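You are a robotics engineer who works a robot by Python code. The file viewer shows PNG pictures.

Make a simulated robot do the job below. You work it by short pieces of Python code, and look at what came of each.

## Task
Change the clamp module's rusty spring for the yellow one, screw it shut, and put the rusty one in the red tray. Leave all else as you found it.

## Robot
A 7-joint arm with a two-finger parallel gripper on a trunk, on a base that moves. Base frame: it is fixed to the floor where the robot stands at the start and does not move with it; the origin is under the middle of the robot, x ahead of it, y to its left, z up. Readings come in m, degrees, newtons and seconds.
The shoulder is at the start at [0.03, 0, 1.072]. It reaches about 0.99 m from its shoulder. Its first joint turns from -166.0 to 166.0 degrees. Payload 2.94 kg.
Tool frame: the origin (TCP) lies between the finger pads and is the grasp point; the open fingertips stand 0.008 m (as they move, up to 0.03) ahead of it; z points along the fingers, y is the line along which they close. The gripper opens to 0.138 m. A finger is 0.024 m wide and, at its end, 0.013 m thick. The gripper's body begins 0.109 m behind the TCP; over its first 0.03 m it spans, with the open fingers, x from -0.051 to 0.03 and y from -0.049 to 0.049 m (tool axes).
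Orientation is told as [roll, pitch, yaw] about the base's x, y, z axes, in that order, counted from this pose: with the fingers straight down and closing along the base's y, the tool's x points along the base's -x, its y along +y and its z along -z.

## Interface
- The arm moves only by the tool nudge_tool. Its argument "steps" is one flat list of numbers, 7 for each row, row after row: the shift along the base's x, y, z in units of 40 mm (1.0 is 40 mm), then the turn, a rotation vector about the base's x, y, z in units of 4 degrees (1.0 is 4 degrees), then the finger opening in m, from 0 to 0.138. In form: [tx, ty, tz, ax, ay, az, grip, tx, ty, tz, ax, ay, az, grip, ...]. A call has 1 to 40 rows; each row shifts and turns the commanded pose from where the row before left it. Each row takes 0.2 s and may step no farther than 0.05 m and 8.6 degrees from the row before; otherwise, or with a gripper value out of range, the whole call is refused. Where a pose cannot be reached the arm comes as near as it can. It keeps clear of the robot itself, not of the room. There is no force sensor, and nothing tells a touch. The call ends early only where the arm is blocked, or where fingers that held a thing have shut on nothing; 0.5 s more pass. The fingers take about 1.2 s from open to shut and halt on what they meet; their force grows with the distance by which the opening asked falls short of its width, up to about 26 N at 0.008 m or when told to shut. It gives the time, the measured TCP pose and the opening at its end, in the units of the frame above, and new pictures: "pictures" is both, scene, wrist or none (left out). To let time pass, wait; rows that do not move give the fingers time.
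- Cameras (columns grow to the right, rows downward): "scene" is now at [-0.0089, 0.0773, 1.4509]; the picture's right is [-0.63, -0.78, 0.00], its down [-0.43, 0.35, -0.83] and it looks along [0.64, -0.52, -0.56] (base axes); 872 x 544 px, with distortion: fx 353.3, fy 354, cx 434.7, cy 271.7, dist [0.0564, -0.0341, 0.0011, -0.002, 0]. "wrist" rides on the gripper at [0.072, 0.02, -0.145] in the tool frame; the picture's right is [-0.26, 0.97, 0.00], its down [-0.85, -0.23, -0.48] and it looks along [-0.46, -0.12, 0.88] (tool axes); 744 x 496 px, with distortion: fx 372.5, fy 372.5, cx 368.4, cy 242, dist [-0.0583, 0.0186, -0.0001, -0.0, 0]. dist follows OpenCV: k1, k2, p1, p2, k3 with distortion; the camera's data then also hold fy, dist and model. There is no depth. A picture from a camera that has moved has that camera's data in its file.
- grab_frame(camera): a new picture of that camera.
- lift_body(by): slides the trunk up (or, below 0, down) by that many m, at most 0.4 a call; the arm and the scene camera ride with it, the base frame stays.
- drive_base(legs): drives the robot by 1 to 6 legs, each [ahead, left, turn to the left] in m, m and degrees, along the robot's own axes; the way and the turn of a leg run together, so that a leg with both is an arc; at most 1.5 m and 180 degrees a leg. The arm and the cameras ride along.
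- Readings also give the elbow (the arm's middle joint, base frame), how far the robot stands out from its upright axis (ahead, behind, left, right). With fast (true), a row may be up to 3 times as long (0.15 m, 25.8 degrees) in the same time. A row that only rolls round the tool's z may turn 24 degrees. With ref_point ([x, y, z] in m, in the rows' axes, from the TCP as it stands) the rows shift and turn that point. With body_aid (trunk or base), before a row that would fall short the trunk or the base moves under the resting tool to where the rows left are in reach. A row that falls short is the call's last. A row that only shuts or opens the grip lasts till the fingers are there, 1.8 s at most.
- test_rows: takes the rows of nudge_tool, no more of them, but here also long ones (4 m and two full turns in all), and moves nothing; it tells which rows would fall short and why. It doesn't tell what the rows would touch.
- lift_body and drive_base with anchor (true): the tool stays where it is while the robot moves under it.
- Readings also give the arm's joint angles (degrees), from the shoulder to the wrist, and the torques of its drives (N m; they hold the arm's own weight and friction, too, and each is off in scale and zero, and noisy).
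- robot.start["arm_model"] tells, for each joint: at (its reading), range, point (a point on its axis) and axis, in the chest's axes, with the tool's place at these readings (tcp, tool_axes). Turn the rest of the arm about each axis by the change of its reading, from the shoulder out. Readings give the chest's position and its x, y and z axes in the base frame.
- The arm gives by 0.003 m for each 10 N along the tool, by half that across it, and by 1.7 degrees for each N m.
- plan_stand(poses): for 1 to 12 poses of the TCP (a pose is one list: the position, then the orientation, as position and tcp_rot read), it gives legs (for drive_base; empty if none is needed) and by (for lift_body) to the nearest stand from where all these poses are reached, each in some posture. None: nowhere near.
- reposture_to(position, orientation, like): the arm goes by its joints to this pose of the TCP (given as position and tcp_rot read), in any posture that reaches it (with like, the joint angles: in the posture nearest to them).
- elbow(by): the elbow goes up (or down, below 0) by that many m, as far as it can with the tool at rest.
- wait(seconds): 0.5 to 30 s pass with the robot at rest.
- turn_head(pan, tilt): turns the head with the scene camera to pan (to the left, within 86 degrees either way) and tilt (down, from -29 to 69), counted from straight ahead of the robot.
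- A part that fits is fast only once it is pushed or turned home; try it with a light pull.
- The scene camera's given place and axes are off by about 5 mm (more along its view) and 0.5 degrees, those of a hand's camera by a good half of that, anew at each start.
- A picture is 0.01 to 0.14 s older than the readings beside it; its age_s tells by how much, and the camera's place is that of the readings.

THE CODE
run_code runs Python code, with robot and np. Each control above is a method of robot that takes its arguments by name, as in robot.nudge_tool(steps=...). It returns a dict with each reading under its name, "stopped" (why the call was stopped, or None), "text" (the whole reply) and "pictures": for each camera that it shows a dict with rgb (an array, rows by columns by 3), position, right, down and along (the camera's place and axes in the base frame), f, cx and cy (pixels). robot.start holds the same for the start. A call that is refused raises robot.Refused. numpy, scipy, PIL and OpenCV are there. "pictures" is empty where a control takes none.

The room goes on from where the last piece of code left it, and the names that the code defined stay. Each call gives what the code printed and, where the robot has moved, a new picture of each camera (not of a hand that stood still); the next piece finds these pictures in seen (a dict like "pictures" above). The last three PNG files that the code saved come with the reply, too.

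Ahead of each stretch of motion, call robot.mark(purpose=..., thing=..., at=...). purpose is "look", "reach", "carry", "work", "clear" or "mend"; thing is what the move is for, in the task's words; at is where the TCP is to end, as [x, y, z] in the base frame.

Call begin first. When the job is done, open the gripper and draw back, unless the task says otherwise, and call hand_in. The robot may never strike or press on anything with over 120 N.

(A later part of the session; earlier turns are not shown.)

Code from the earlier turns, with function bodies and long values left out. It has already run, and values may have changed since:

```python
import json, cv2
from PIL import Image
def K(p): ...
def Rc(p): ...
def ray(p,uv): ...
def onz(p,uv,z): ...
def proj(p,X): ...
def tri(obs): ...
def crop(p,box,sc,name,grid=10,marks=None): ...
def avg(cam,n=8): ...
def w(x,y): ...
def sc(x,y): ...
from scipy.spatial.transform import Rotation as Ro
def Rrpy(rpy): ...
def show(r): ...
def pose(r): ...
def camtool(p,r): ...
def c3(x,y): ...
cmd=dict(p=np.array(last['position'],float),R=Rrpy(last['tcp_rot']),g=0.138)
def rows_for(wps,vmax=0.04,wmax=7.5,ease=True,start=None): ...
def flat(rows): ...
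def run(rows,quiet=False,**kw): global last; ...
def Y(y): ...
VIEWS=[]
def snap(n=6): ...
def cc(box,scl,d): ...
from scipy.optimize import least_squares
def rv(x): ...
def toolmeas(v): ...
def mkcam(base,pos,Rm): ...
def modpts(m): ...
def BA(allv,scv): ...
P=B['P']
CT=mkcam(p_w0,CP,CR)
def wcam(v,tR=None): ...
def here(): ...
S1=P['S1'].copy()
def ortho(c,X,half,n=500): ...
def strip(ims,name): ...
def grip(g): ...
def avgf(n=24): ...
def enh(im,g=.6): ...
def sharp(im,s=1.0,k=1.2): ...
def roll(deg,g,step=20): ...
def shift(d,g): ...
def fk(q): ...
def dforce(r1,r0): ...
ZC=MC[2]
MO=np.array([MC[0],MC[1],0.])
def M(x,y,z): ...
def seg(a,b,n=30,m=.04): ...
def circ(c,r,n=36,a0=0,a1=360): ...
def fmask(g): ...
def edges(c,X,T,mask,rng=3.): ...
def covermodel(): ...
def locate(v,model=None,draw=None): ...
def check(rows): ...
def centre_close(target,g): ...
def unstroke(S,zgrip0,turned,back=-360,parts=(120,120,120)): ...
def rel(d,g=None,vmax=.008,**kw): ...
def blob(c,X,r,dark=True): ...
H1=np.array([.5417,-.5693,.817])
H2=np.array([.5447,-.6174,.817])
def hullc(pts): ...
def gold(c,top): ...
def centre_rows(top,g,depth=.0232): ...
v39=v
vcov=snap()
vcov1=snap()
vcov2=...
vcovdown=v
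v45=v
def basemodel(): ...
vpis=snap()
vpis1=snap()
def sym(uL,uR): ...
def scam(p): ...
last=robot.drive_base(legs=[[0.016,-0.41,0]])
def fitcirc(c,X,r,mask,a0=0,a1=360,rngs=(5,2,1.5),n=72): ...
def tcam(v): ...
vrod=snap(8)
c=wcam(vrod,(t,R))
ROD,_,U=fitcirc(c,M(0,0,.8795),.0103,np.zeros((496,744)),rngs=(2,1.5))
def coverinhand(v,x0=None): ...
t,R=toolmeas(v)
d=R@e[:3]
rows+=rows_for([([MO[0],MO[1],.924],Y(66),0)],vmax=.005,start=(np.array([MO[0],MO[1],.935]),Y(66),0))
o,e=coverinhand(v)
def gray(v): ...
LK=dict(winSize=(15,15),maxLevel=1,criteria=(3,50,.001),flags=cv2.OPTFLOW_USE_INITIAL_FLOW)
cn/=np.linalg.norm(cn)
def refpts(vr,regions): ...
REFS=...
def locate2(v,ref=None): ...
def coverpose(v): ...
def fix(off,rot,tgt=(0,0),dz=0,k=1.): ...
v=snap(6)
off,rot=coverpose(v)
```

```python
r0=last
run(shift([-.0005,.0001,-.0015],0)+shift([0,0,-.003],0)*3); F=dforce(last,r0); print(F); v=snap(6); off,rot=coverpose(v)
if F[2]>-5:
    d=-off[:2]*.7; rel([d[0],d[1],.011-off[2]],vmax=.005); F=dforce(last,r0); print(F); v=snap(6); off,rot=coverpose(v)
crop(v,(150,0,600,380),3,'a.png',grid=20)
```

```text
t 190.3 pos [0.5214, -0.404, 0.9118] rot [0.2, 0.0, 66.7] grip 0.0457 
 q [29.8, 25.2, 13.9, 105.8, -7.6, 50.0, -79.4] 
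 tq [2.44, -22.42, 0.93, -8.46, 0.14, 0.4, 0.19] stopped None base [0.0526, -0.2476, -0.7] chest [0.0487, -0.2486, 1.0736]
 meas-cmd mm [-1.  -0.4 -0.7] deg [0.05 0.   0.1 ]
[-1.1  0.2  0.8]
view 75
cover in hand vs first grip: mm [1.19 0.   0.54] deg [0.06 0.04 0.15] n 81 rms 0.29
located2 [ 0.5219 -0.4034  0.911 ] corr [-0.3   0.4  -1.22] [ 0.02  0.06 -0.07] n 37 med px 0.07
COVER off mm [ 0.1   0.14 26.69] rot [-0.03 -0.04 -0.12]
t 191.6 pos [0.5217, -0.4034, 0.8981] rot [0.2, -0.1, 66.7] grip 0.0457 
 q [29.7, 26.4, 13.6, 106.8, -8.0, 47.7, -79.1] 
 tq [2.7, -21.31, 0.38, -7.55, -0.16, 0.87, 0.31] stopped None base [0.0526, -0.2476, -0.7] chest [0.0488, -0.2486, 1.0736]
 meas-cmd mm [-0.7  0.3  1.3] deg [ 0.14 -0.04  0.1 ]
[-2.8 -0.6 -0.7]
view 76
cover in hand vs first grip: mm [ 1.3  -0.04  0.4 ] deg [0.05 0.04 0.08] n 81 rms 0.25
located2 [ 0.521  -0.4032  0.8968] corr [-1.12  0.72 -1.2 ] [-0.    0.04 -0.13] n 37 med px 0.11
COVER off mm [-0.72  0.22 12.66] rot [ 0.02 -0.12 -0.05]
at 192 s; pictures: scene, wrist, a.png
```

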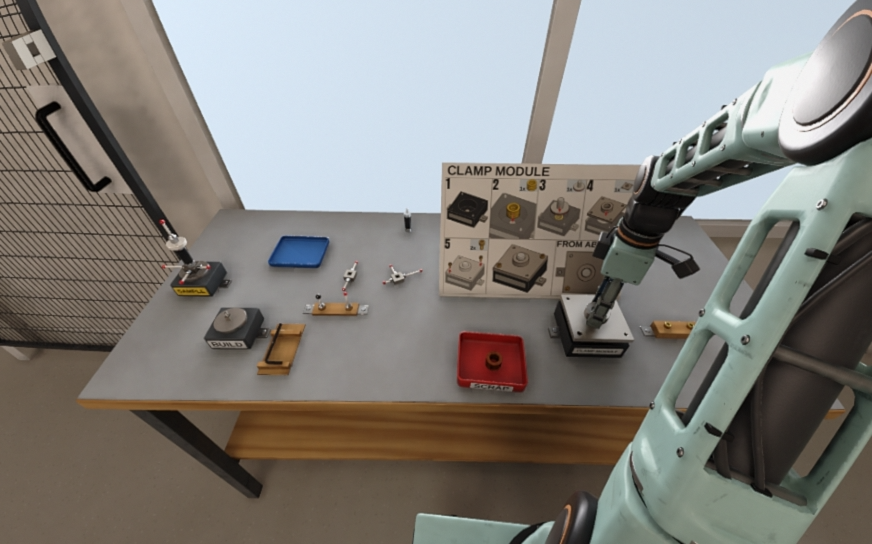

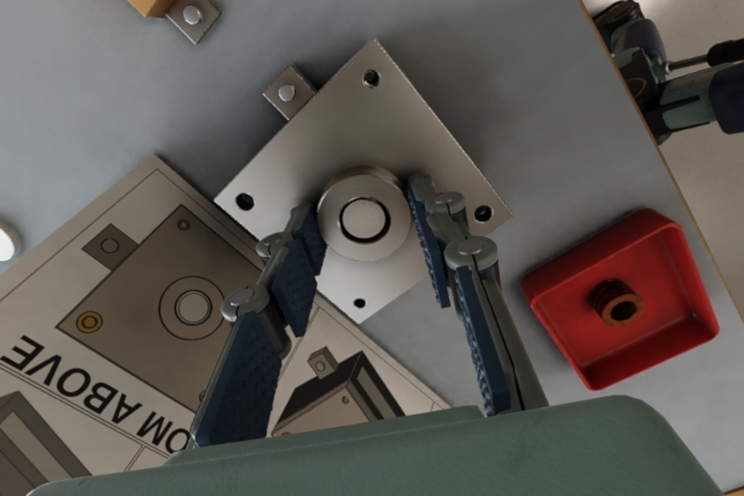

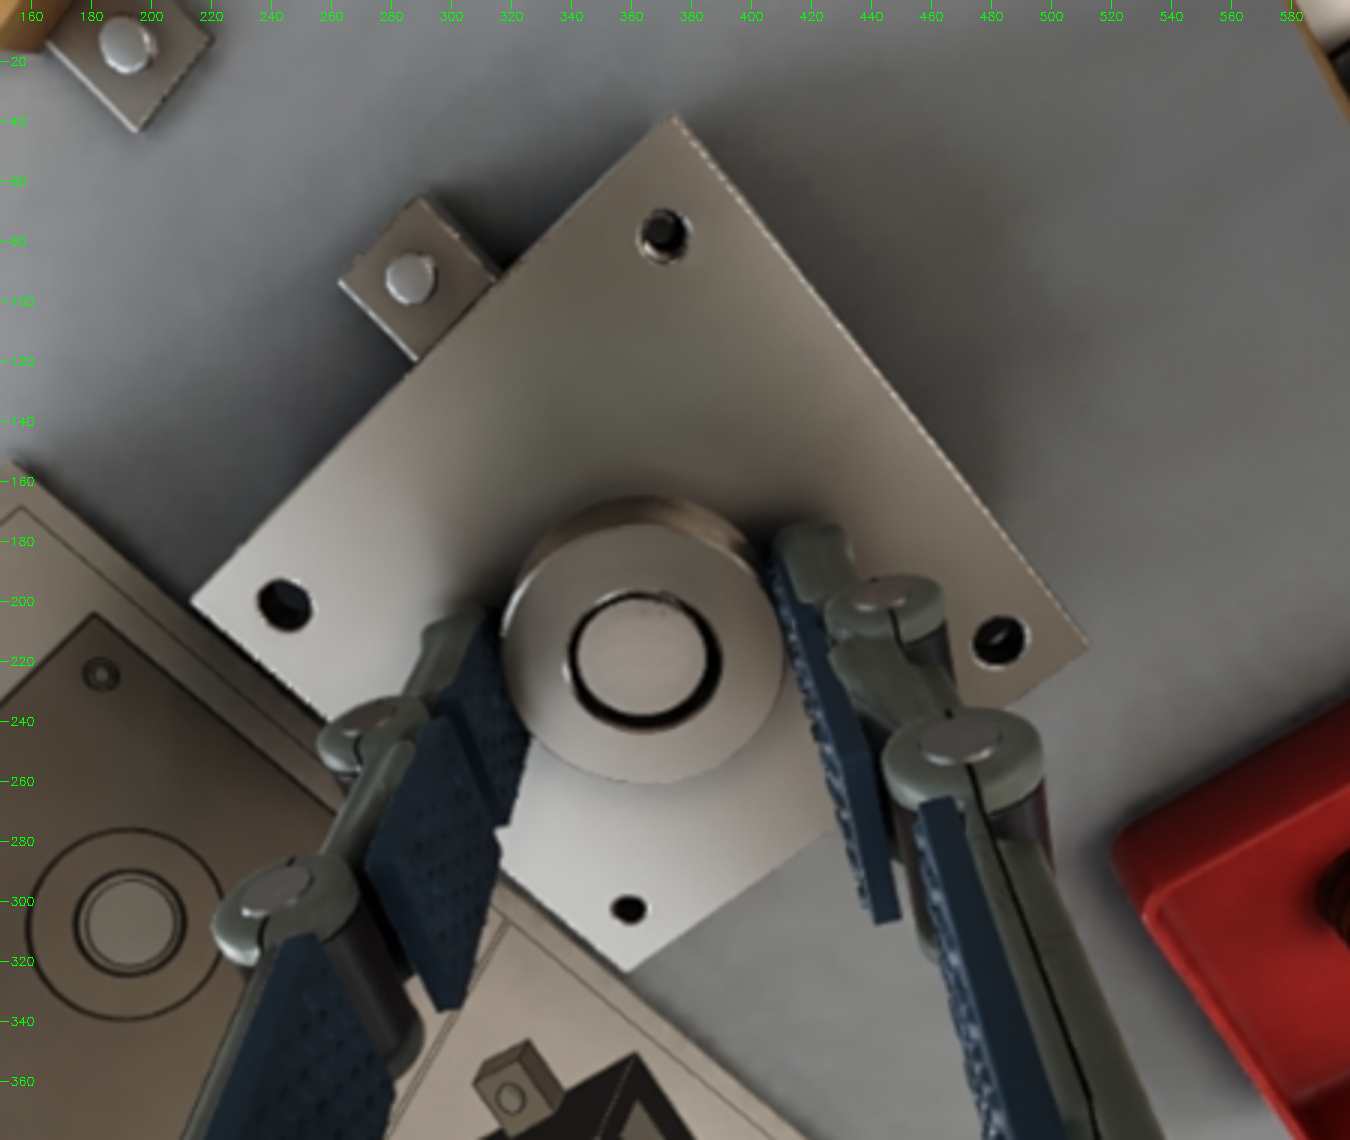

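```python
run(shift([.0009,-.0002,-.0015],0)+shift([0,0,-.003],0)*2); F=dforce(last,r0); print(F); v=snap(6); off,rot=coverpose(v)
if F[2]>-5:
    robot.mark(purpose='work',thing='cover, pressed home on its dowels',at=[MO[0],MO[1],0.884])
    d=-off[:2]*.6; rel([d[0],d[1],-.005-off[2]],vmax=.003); F=dforce(last,r0); print(F); v=snap(6); off,rot=coverpose(v)
crop(v,(150,0,600,380),3,'a.png',grid=20)
```

```text
t 192.5 pos [0.5221, -0.4043, 0.8888] rot [0.4, 0.0, 66.7] grip 0.0457 
 q [29.4, 27.5, 13.4, 106.6, -8.4, 47.1, -78.8] 
 tq [2.4, -22.93, 0.99, -8.86, -0.04, 0.04, 0.21] stopped None base [0.0526, -0.2477, -0.7] chest [0.0487, -0.2486, 1.0736]
 meas-cmd mm [-1.2 -0.4 -0.5] deg [0.12 0.18 0.1 ]
[-0.  -0.6  0.8]
view 77
cover in hand vs first grip: mm [1.2  0.03 0.49] deg [0.06 0.05 0.12] n 81 rms 0.27
located2 [ 0.5221 -0.4036  0.8884] corr [ 0.05  0.57 -0.31] [ 0.05 -0.   -0.11] n 36 med px 0.05
COVER off mm [ 0.25 -0.06  4.19] rot [-0.01  0.06 -0.11]
t 193.7 pos [0.5221, -0.4038, 0.8862] rot [0.2, 0.0, 66.7] grip 0.0457 
 q [29.2, 28.0, 13.3, 106.9, -8.6, 46.2, -78.6] 
 tq [1.36, -16.71, 0.98, -5.63, 0.29, -0.1, 0.25] stopped None base [0.0526, -0.2476, -0.7] chest [0.0469, -0.2489, 1.0728]
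 meas-cmd mm [-1.   0.1  6.1] deg [0.05 0.   0.1 ]
[  0.8   0.7 -12.3]
view 78
cover in hand vs first grip: mm [ 1.31 -0.02  0.35] deg [0.02 0.   0.09] n 81 rms 0.25
located2 [ 0.5219 -0.4032  0.8842] corr [-0.8   0.82 -0.91] [ 0.03 -0.01 -0.13] n 37 med px 0.04
COVER off mm [0.11 0.23 0.1 ] rot [-0.03 -0.05 -0.05]
at 194 s; pictures: scene, wrist, a.png
```

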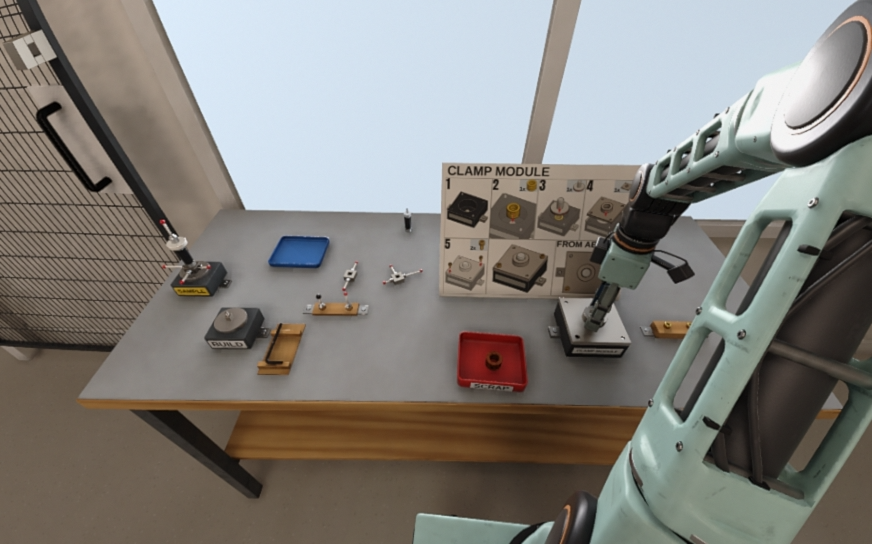

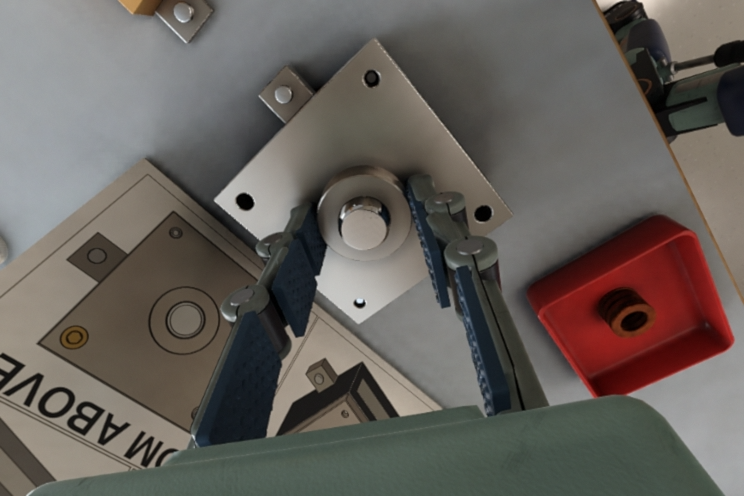

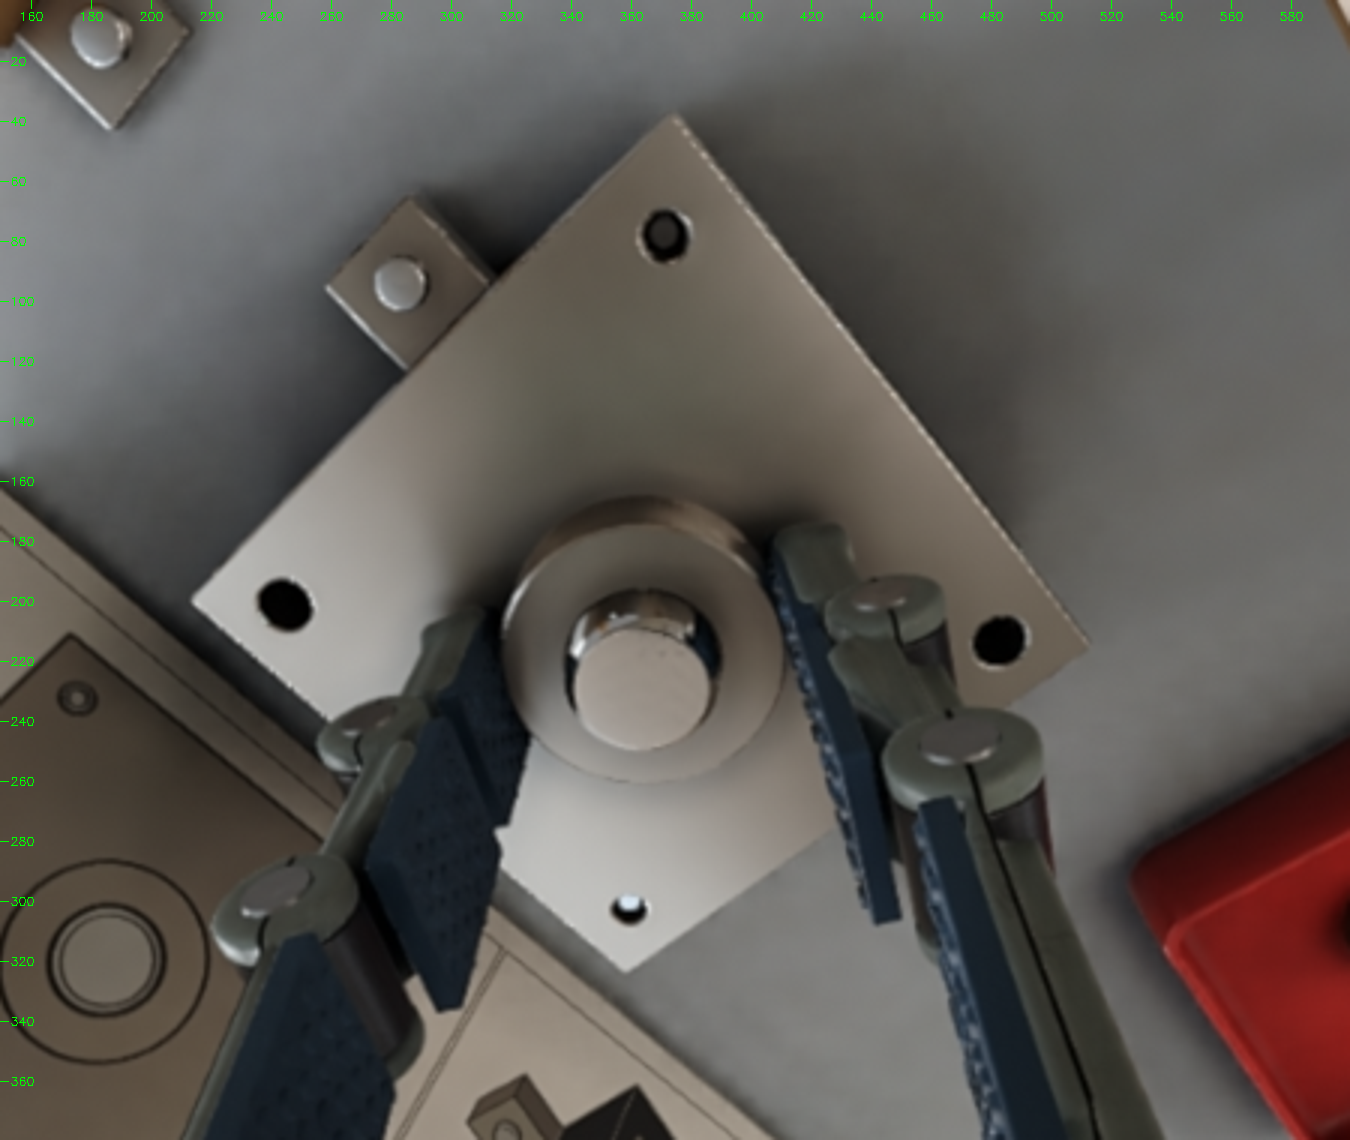

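```python
robot.mark(purpose='clear',thing='cover on the module',at=[MO[0],MO[1],0.918])
run(shift([0,0,.0012],0)+grip(.058),quiet=True); t,R=here(); print(t)
cmd['p']=t.copy(); cmd['R']=R.copy()
robot.mark(purpose='reach',thing='first screw in the rack',at=[H1[0],H1[1],0.851])
rows=rows_for([([MO[0],MO[1],.915],Y(66),.058),([MO[0]+.003,MO[1]-.03,.922],Y(72),.058),([H1[0]-.002,H1[1]+.025,.90],Y(108),.024),([H1[0],H1[1],.885],Y(120),.024),([H1[0],H1[1],.866],Y(120),.024)],vmax=.028)
check(rows); run(rows)
va=snap(8); t,R=toolmeas(va); c=wcam(va); print(t)
crop(va,(320,160,420,250),12,'a.png',marks=np.vstack([proj(c,circ([H1[0],H1[1],z],.0062,24)[0]) for z in(.8277,.8202)]))
```

```text
[ 0.5224 -0.404   0.8827]
t 197.7 pos [0.5411, -0.5685, 0.8641] rot [0.3, -0.3, 120.3] grip 0.0234 
 q [48.6, 43.2, 21.7, 85.7, -18.0, 54.8, -142.6] 
 tq [1.94, -21.27, 1.53, -5.97, 0.03, 0.12, 0.28] stopped None base [0.0526, -0.2477, -0.7] chest [0.0472, -0.2489, 1.0726]
 meas-cmd mm [-0.6  0.8 -1.9] deg [0.11 0.41 0.3 ]
view 79
[ 0.541  -0.569   0.8641]
at 198 s; pictures: scene, wrist, a.png
```

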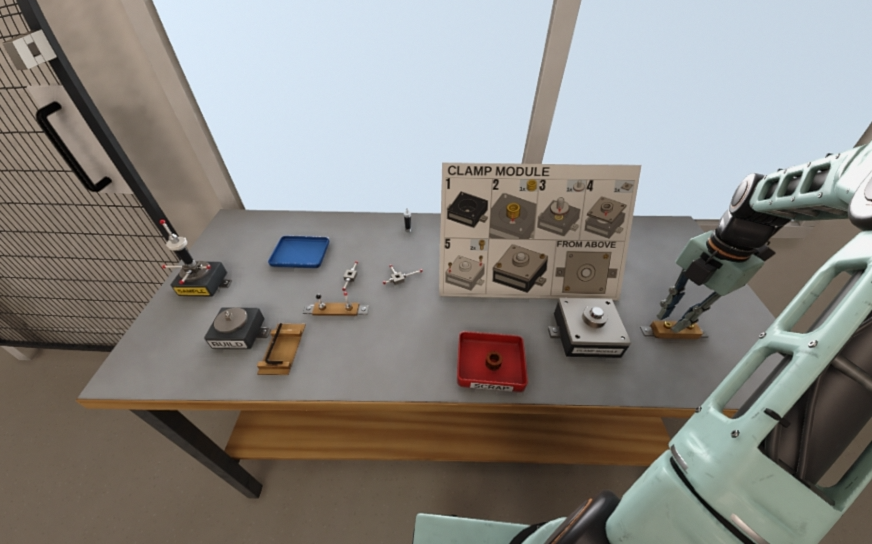

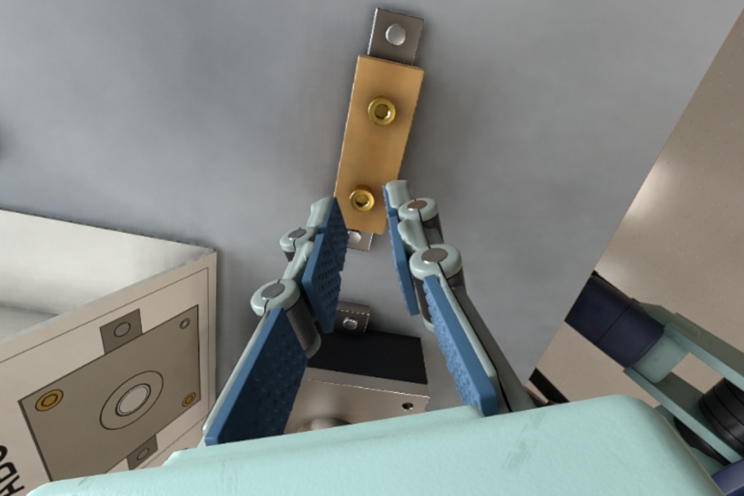

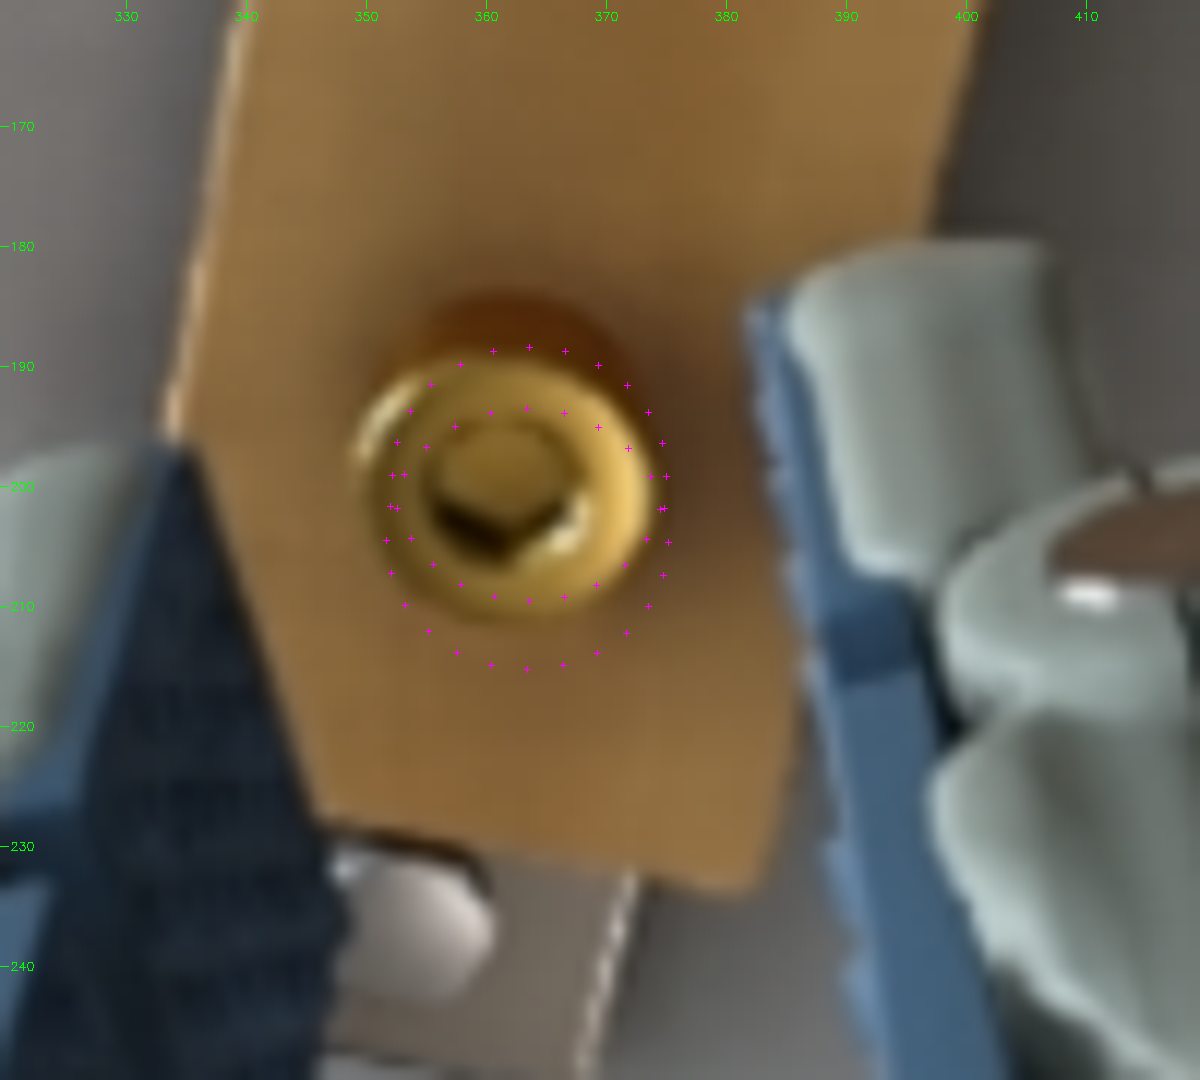

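```python
ims=[];sel=[36,37,72,79]
for H in(H1,H2):
    row=[]
    for i in sel:
        cv_=wcam(VIEWS[i]); im=ortho(cv_,[H[0],H[1],.8277],.012,360).copy(); cv2.circle(im,(180,180),93,(255,0,255),1); cv2.drawMarker(im,(180,180),(255,0,255),0,10); row.append(im)
    ims.append(np.hstack(row))
Image.fromarray(np.vstack(ims)).save('a.png')
for i in sel: print(i,wcam(VIEWS[i])['position'])
crop(va,(320,0,450,260),5,'b.png',marks=proj(c,[H1,H2,P['T3']]))
```

```text
36 [ 0.6325 -0.4929  1.0386]
37 [ 0.5477 -0.6942  1.0173]
72 [ 0.3981 -0.6463  0.9869]
79 [ 0.5594 -0.6446  1.009 ]
at 198 s; pictures: a.png, b.png
```

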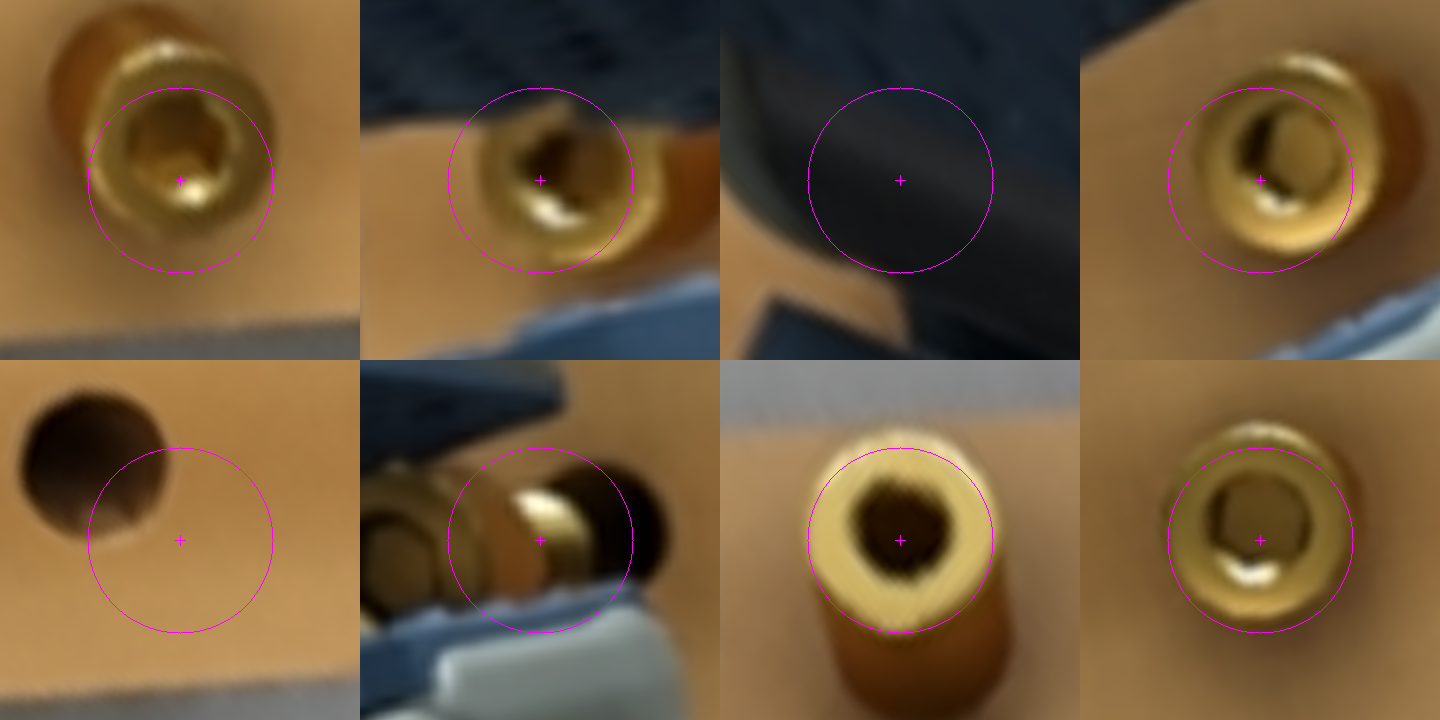

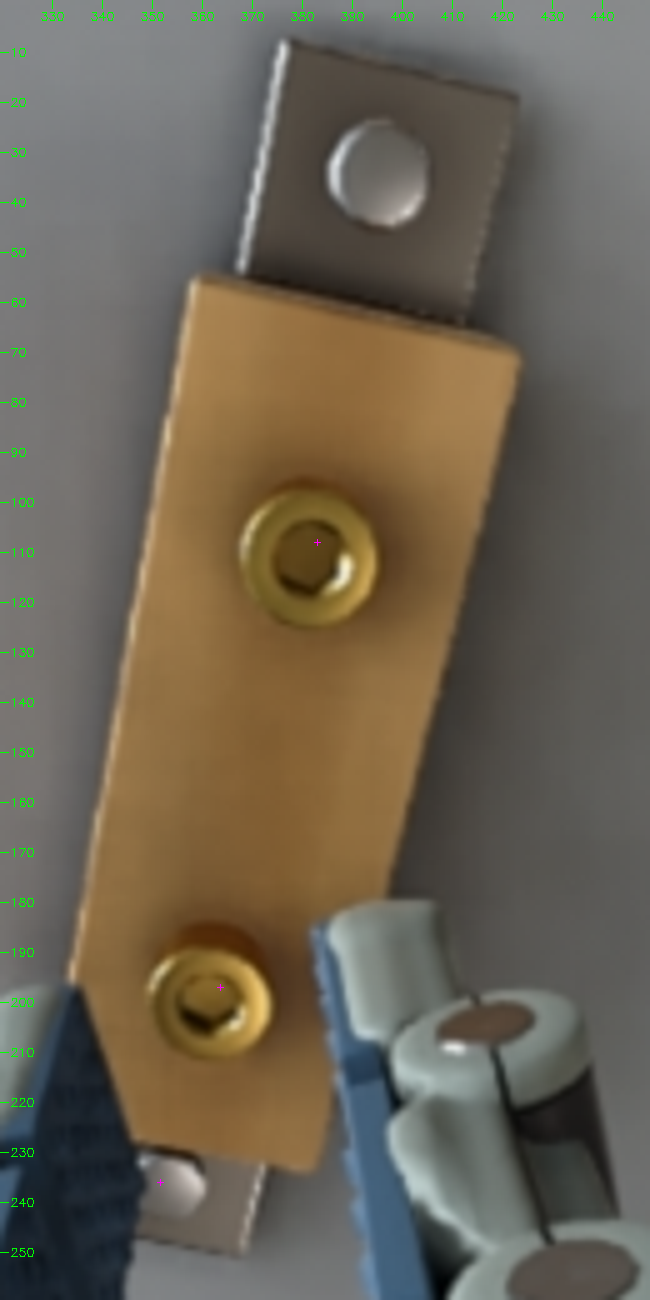

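```python
ZS=.8257
X=onz(c,(361.6,200.3),ZS); print(X); cmd['p']=t.copy(); cmd['R']=R.copy()
run(rows_for([([X[0],X[1],ZS+.0235],Y(120),.02)],vmax=.006))
v=snap(8); t,R=toolmeas(v); print(t)
crop(v,(320,170,420,260),12,'a.png',marks=np.vstack([proj(CT,circ([0,0,z],.0062,24)[0]) for z in(.0235,)]+[proj(CT,[0,0,.0235])]))
```

```text
[ 0.5431 -0.5706  0.8257]
t 199.0 pos [0.5433, -0.5695, 0.8494] rot [-0.1, 0.0, 119.9] grip 0.0198 
 q [48.2, 44.6, 21.2, 85.9, -18.5, 52.9, -141.8] 
 tq [2.56, -21.96, 1.98, -5.43, 0.0, 0.07, 0.26] stopped None base [0.0526, -0.2477, -0.7] chest [0.047, -0.2488, 1.0726]
 meas-cmd mm [0.2 1.1 0.2] deg [ 0.05 -0.09 -0.1 ]
view 80
[ 0.5439 -0.5698  0.8495]
at 199 s; pictures: scene, wrist, a.png
```

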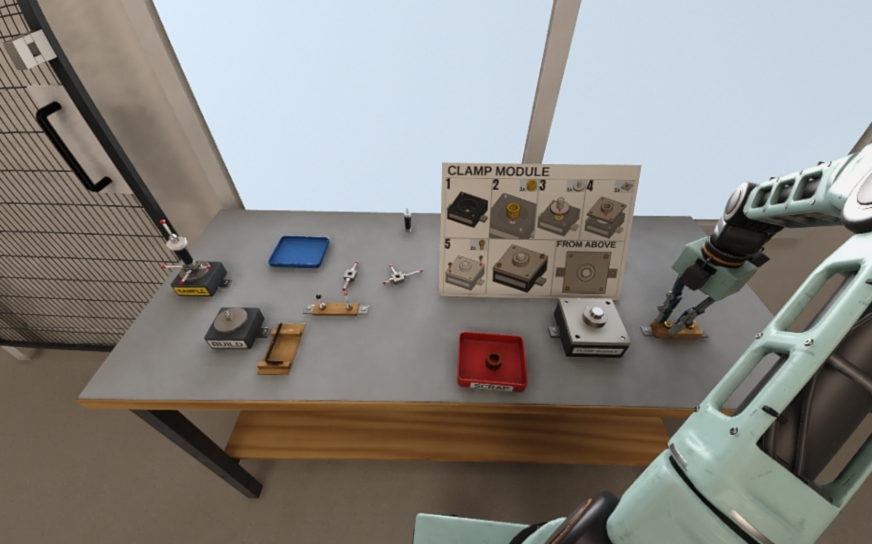

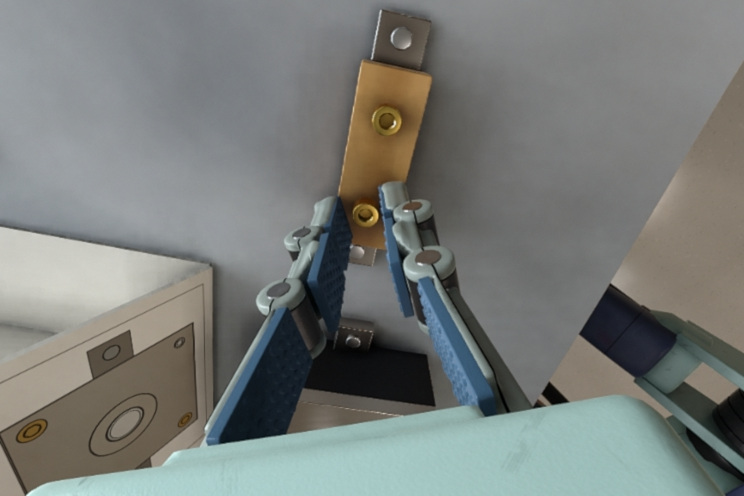

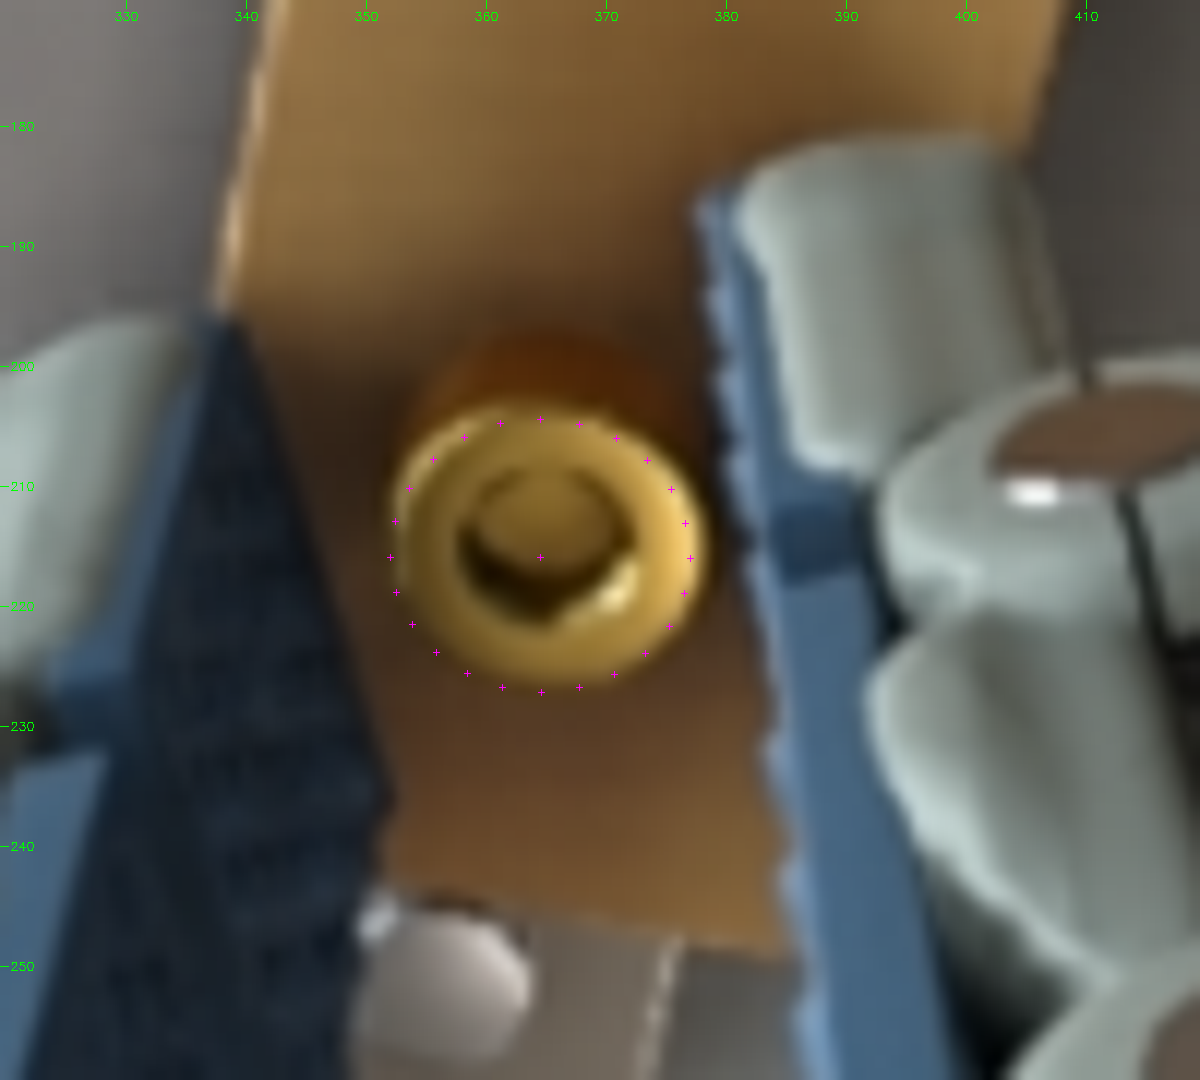

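```python
vS2rack=v
run(grip(0)); assert last['grip_width']>.01
robot.mark(purpose='carry',thing='first screw to the near hole',at=[S1[0],S1[1],0.8895])
cmd['p']=t.copy()
a=t+[0,0,.022]
rows=rows_for([(a,Y(120),0)],vmax=.008,ease=False)+rows_for([([.537,-.55,.915],Y(125),0),([.515,-.49,.938],Y(135),0),([S1[0]+.002,S1[1]-.02,.936],Y(155),0),([S1[0],S1[1],.92],Y(160),0)],vmax=.035,start=(a,Y(120),0))
rows+=rows_for([([S1[0],S1[1],.905],Y(160),0)],vmax=.008,start=(np.array([S1[0],S1[1],.92]),Y(160),0))
check(rows); run(rows)
v=snap(8); t,R=locate(v); c=wcam(v,(t,R))
mk=[proj(CT,circ([0.,0,z],r_,24)[0]) for z,r_ in[(.0235,.0062),(.047,.0037)]]
crop(v,(335,170,395,235),16,'a.png',marks=np.vstack(mk+[proj(c,circ([S1[0],S1[1],ZC],.0045,24)[0])]))
print('tip - hole',(t+R@np.array([.0005,0,.047])-[S1[0],S1[1],ZC])*1e3)
```

```text
t 199.5 pos [0.5431, -0.5712, 0.8495] rot [-0.1, 0.0, 119.9] grip 0.0125 
 q [48.2, 44.7, 21.2, 85.7, -18.5, 53.0, -141.9] 
 tq [2.4, -21.5, 2.2, -5.48, 0.1, 0.1, 0.29] stopped None base [0.0526, -0.2477, -0.7] chest [0.0471, -0.2488, 1.0726]
 meas-cmd mm [ 0.  -0.6  0.3] deg [ 0.05 -0.09 -0.1 ]
t 202.8 pos [0.4747, -0.3635, 0.9053] rot [-0.3, 0.2, 160.0] grip 0.0114 
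 q [47.5, 21.5, 36.9, 117.9, -17.4, 45.8, -160.7] 
 tq [2.38, -14.68, 1.66, -4.85, 0.08, 0.09, 0.26] stopped None base [0.0526, -0.2476, -0.7] chest [0.0471, -0.2489, 1.0726]
 meas-cmd mm [0.2 0.2 0.3] deg [ 0.21 -0.29  0.  ]
view 81
located [ 0.4737 -0.3644  0.9052] corr mm [-1.08 -0.81 -0.42] [-0.    0.02  0.02] n 61 rms px 0.49
tip - hole [-0.1058 -0.5965  5.8917]
at 203 s; pictures: scene, wrist, a.png
```

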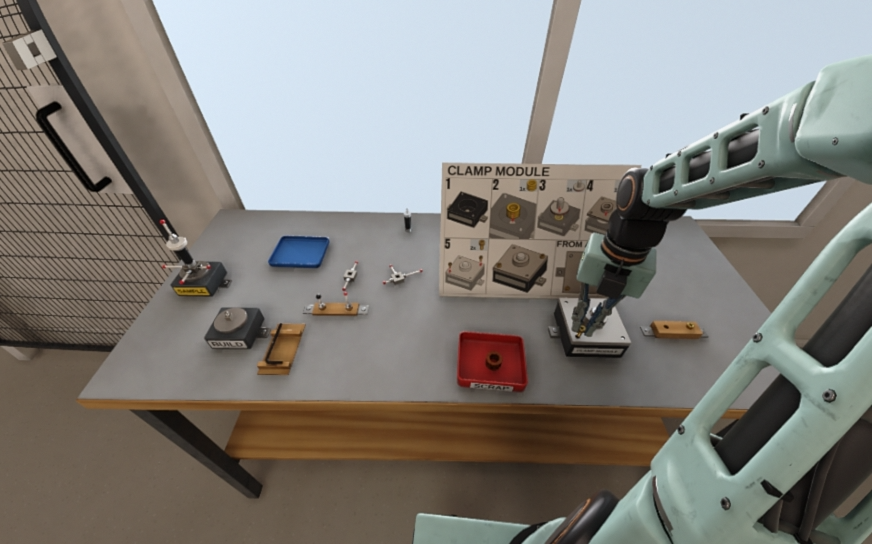

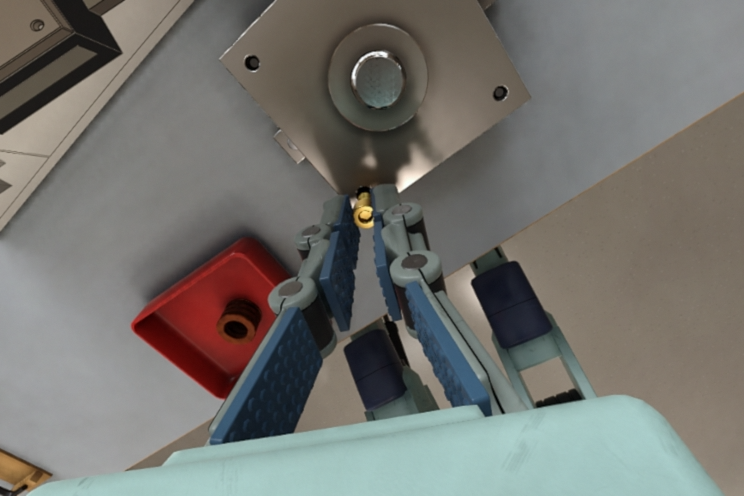

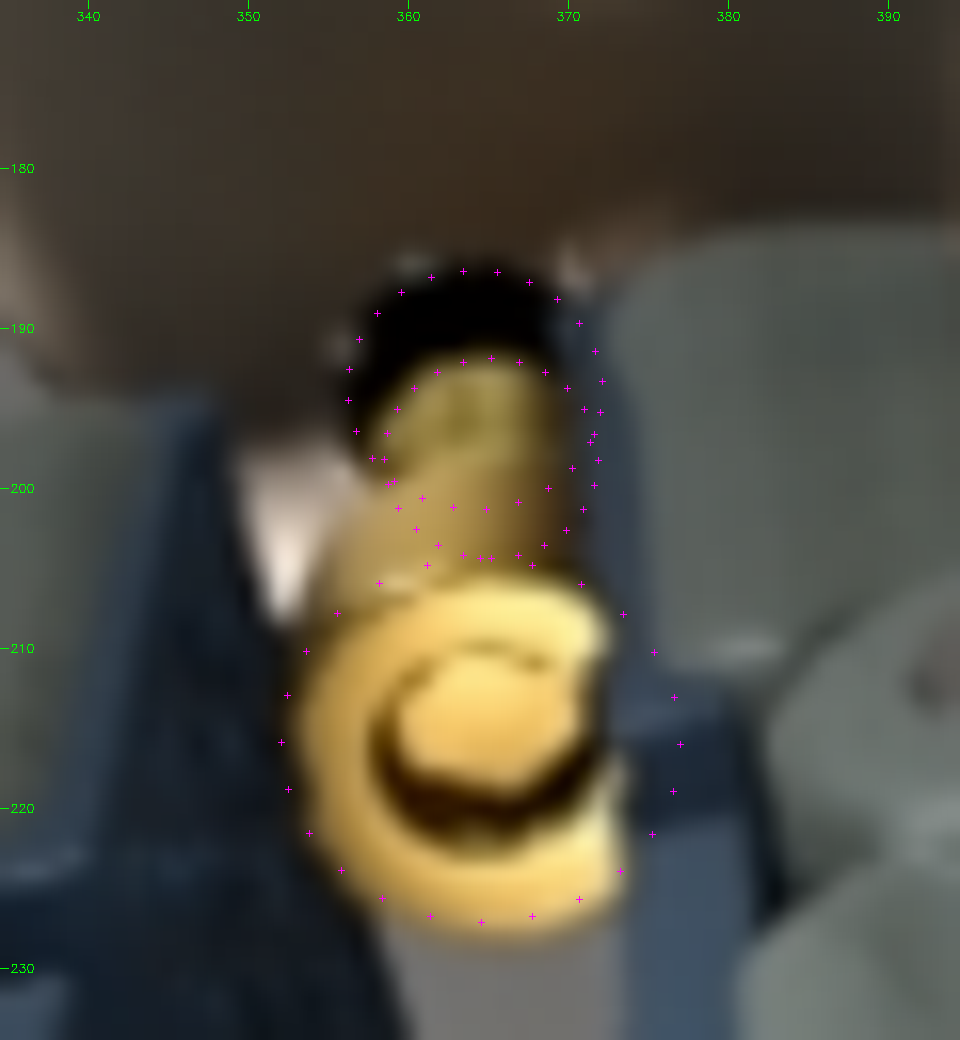

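```python
TIP=np.array([.0002,-.0001,.047])
def tipoff(v,S,loc=locate):
    t,R=loc(v); o=t+R@TIP-[S[0],S[1],ZC]; print('tip - hole',(o*1e3).round(2)); return o,t,R
o,t,R=tipoff(v,S1); r0=last
run([[-o[0]/.04,-o[1]/.04,-.004/.04,-.15/4,.2/4,0,0]],quiet=True); v=snap(4); o,t,R=tipoff(v,S1)
if np.hypot(*o[:2])>.0005:
    run(shift([-o[0]*.7,-o[1]*.7,-.0003],0),quiet=True); v=snap(4); o,t,R=tipoff(v,S1)
assert np.hypot(*o[:2])<.0008
r0=last
run(shift([0,0,-.0025],0)*3); F=dforce(last,r0); print(F); v=snap(4); o,t,R=tipoff(v,S1)
if F[2]>-4:
    rel([-o[0]*.6,-o[1]*.6,.8875-t[2]],vmax=.003); F=dforce(last,r0); print(F); v=snap(4); o,t,R=tipoff(v,S1)
crop(v,(320,170,420,260),10,'a.png')
```

```text
located [ 0.4737 -0.3644  0.9052] corr mm [-1.08 -0.81 -0.42] [-0.    0.02  0.02] n 61 rms px 0.49
tip - hole [-0.35 -0.4   5.89]
view 82
located [ 0.4737 -0.3636  0.9007] corr mm [-0.88  0.07 -0.09] [0.   0.01 0.04] n 60 rms px 0.44
tip - hole [-0.41 -0.01  1.42]
t 204.4 pos [0.4737, -0.3643, 0.8941] rot [0.2, 0.3, 159.8] grip 0.0114 
 q [46.1, 22.7, 35.9, 118.6, -19.3, 44.1, -158.8] 
 tq [2.32, -14.74, 1.48, -4.82, -0.01, 0.04, 0.31] stopped None base [0.0526, -0.2477, -0.7] chest [0.0472, -0.2489, 1.0726]
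 meas-cmd mm [-1.2 -1.   0.6] deg [-0.14 -0.41 -0.2 ]
[ 0.1  0.4 -0.4]
view 83
located [ 0.4741 -0.3638  0.8935] corr mm [-0.18 -0.13  0.05] [0.   0.   0.05] n 57 rms px 0.53
tip - hole [ 0.07 -0.22 -5.78]
t 205.5 pos [0.4755, -0.3633, 0.8901] rot [0.1, 0.4, 160.0] grip 0.0114 
 q [45.8, 23.3, 35.6, 118.7, -19.8, 43.4, -158.4] 
 tq [1.98, -13.14, 0.89, -4.04, -0.02, 0.24, 0.28] stopped None base [0.0526, -0.2476, -0.7] chest [0.047, -0.2488, 1.0727]
 meas-cmd mm [ 0.7 -0.1  2.6] deg [-0.08 -0.54  0.  ]
[-0.4  0.3 -3.7]
view 84
located [ 0.4746 -0.3641  0.889 ] corr mm [-0.99 -0.98 -1.03] [0.   0.02 0.01] n 61 rms px 0.46
tip - hole [  0.58  -0.53 -10.26]
at 206 s; pictures: scene, wrist, a.png
```

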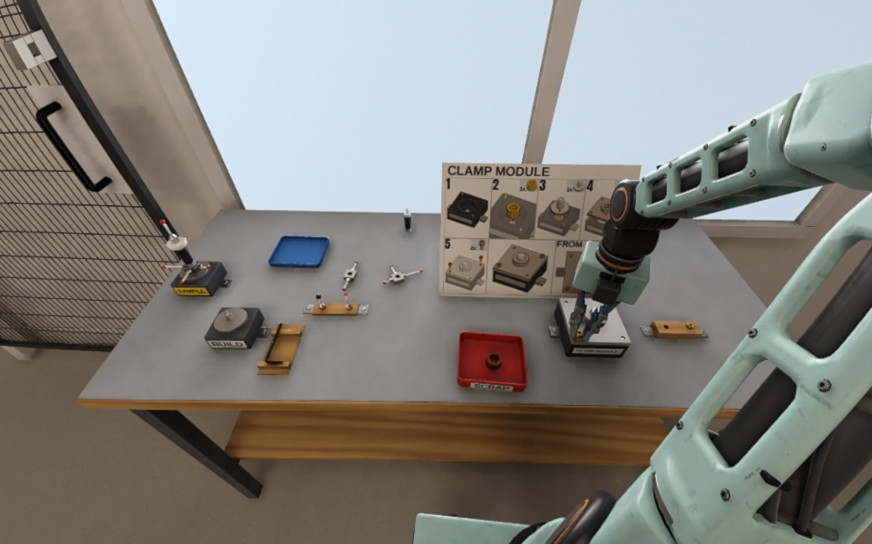

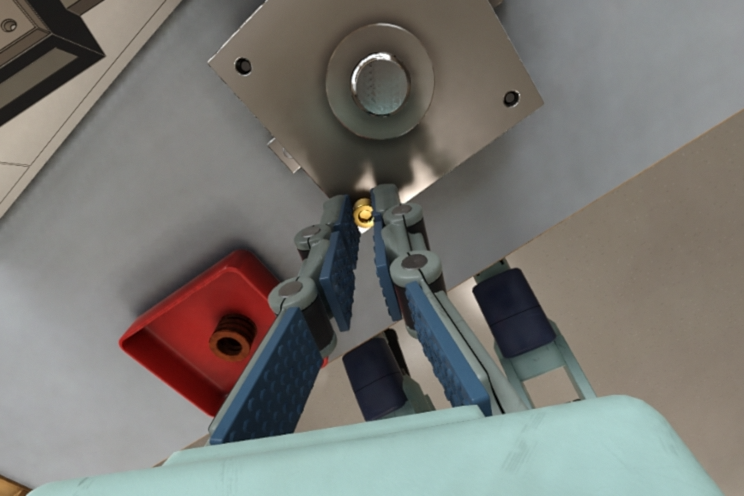

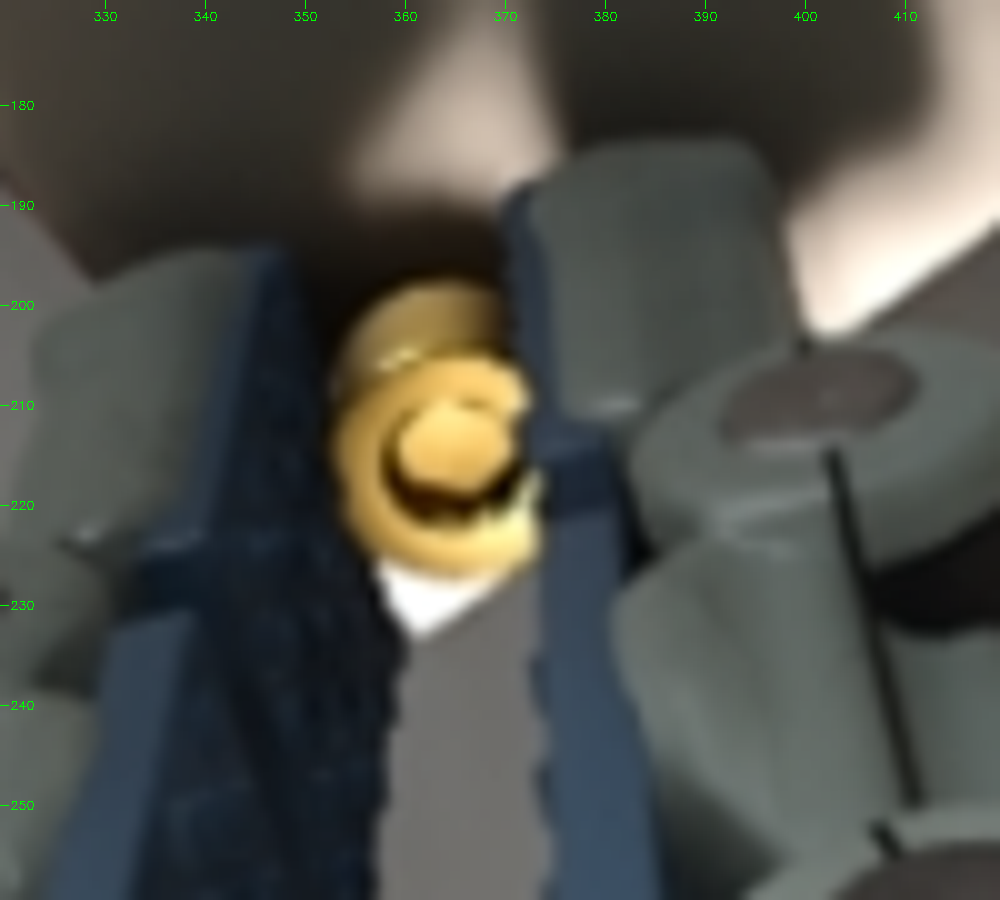

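```python
robot.mark(purpose='work',thing='near screw, screwing it in',at=[S1[0],S1[1],0.8833])
vstart1=v; z0=t[2]
rows=[[-.0002/.04,.0003/.04,-.0018/.04,0,.3/4,0,0]]+roll(-375,0); check(rows); run(rows); in1=375
v=snap(4); t,R=locate(v); print('sunk',z0-t[2])
crop(v,(320,170,420,260),10,'a.png')
```

```text
t 210.3 pos [0.4759, -0.3635, 0.8881] rot [-0.3, 0.0, 144.7] grip 0.0114 
 q [-27.3, 29.1, -51.9, 118.4, 31.7, 47.2, 171.3] 
 tq [2.54, -11.92, -3.62, -2.24, -0.3, 0.48, 0.28] stopped None base [0.0526, -0.2476, -0.7] chest [0.047, -0.2487, 1.0726]
 meas-cmd mm [ 1.3 -0.6  2.4] deg [ 0.26 -0.69 -0.3 ]
view 85
located [ 0.4745 -0.3646  0.888 ] corr mm [-1.3  -0.7   0.02] [-0.    0.    0.09] n 57 rms px 0.39
sunk 0.0009953707369197984
at 210 s; pictures: scene, wrist, a.png
```

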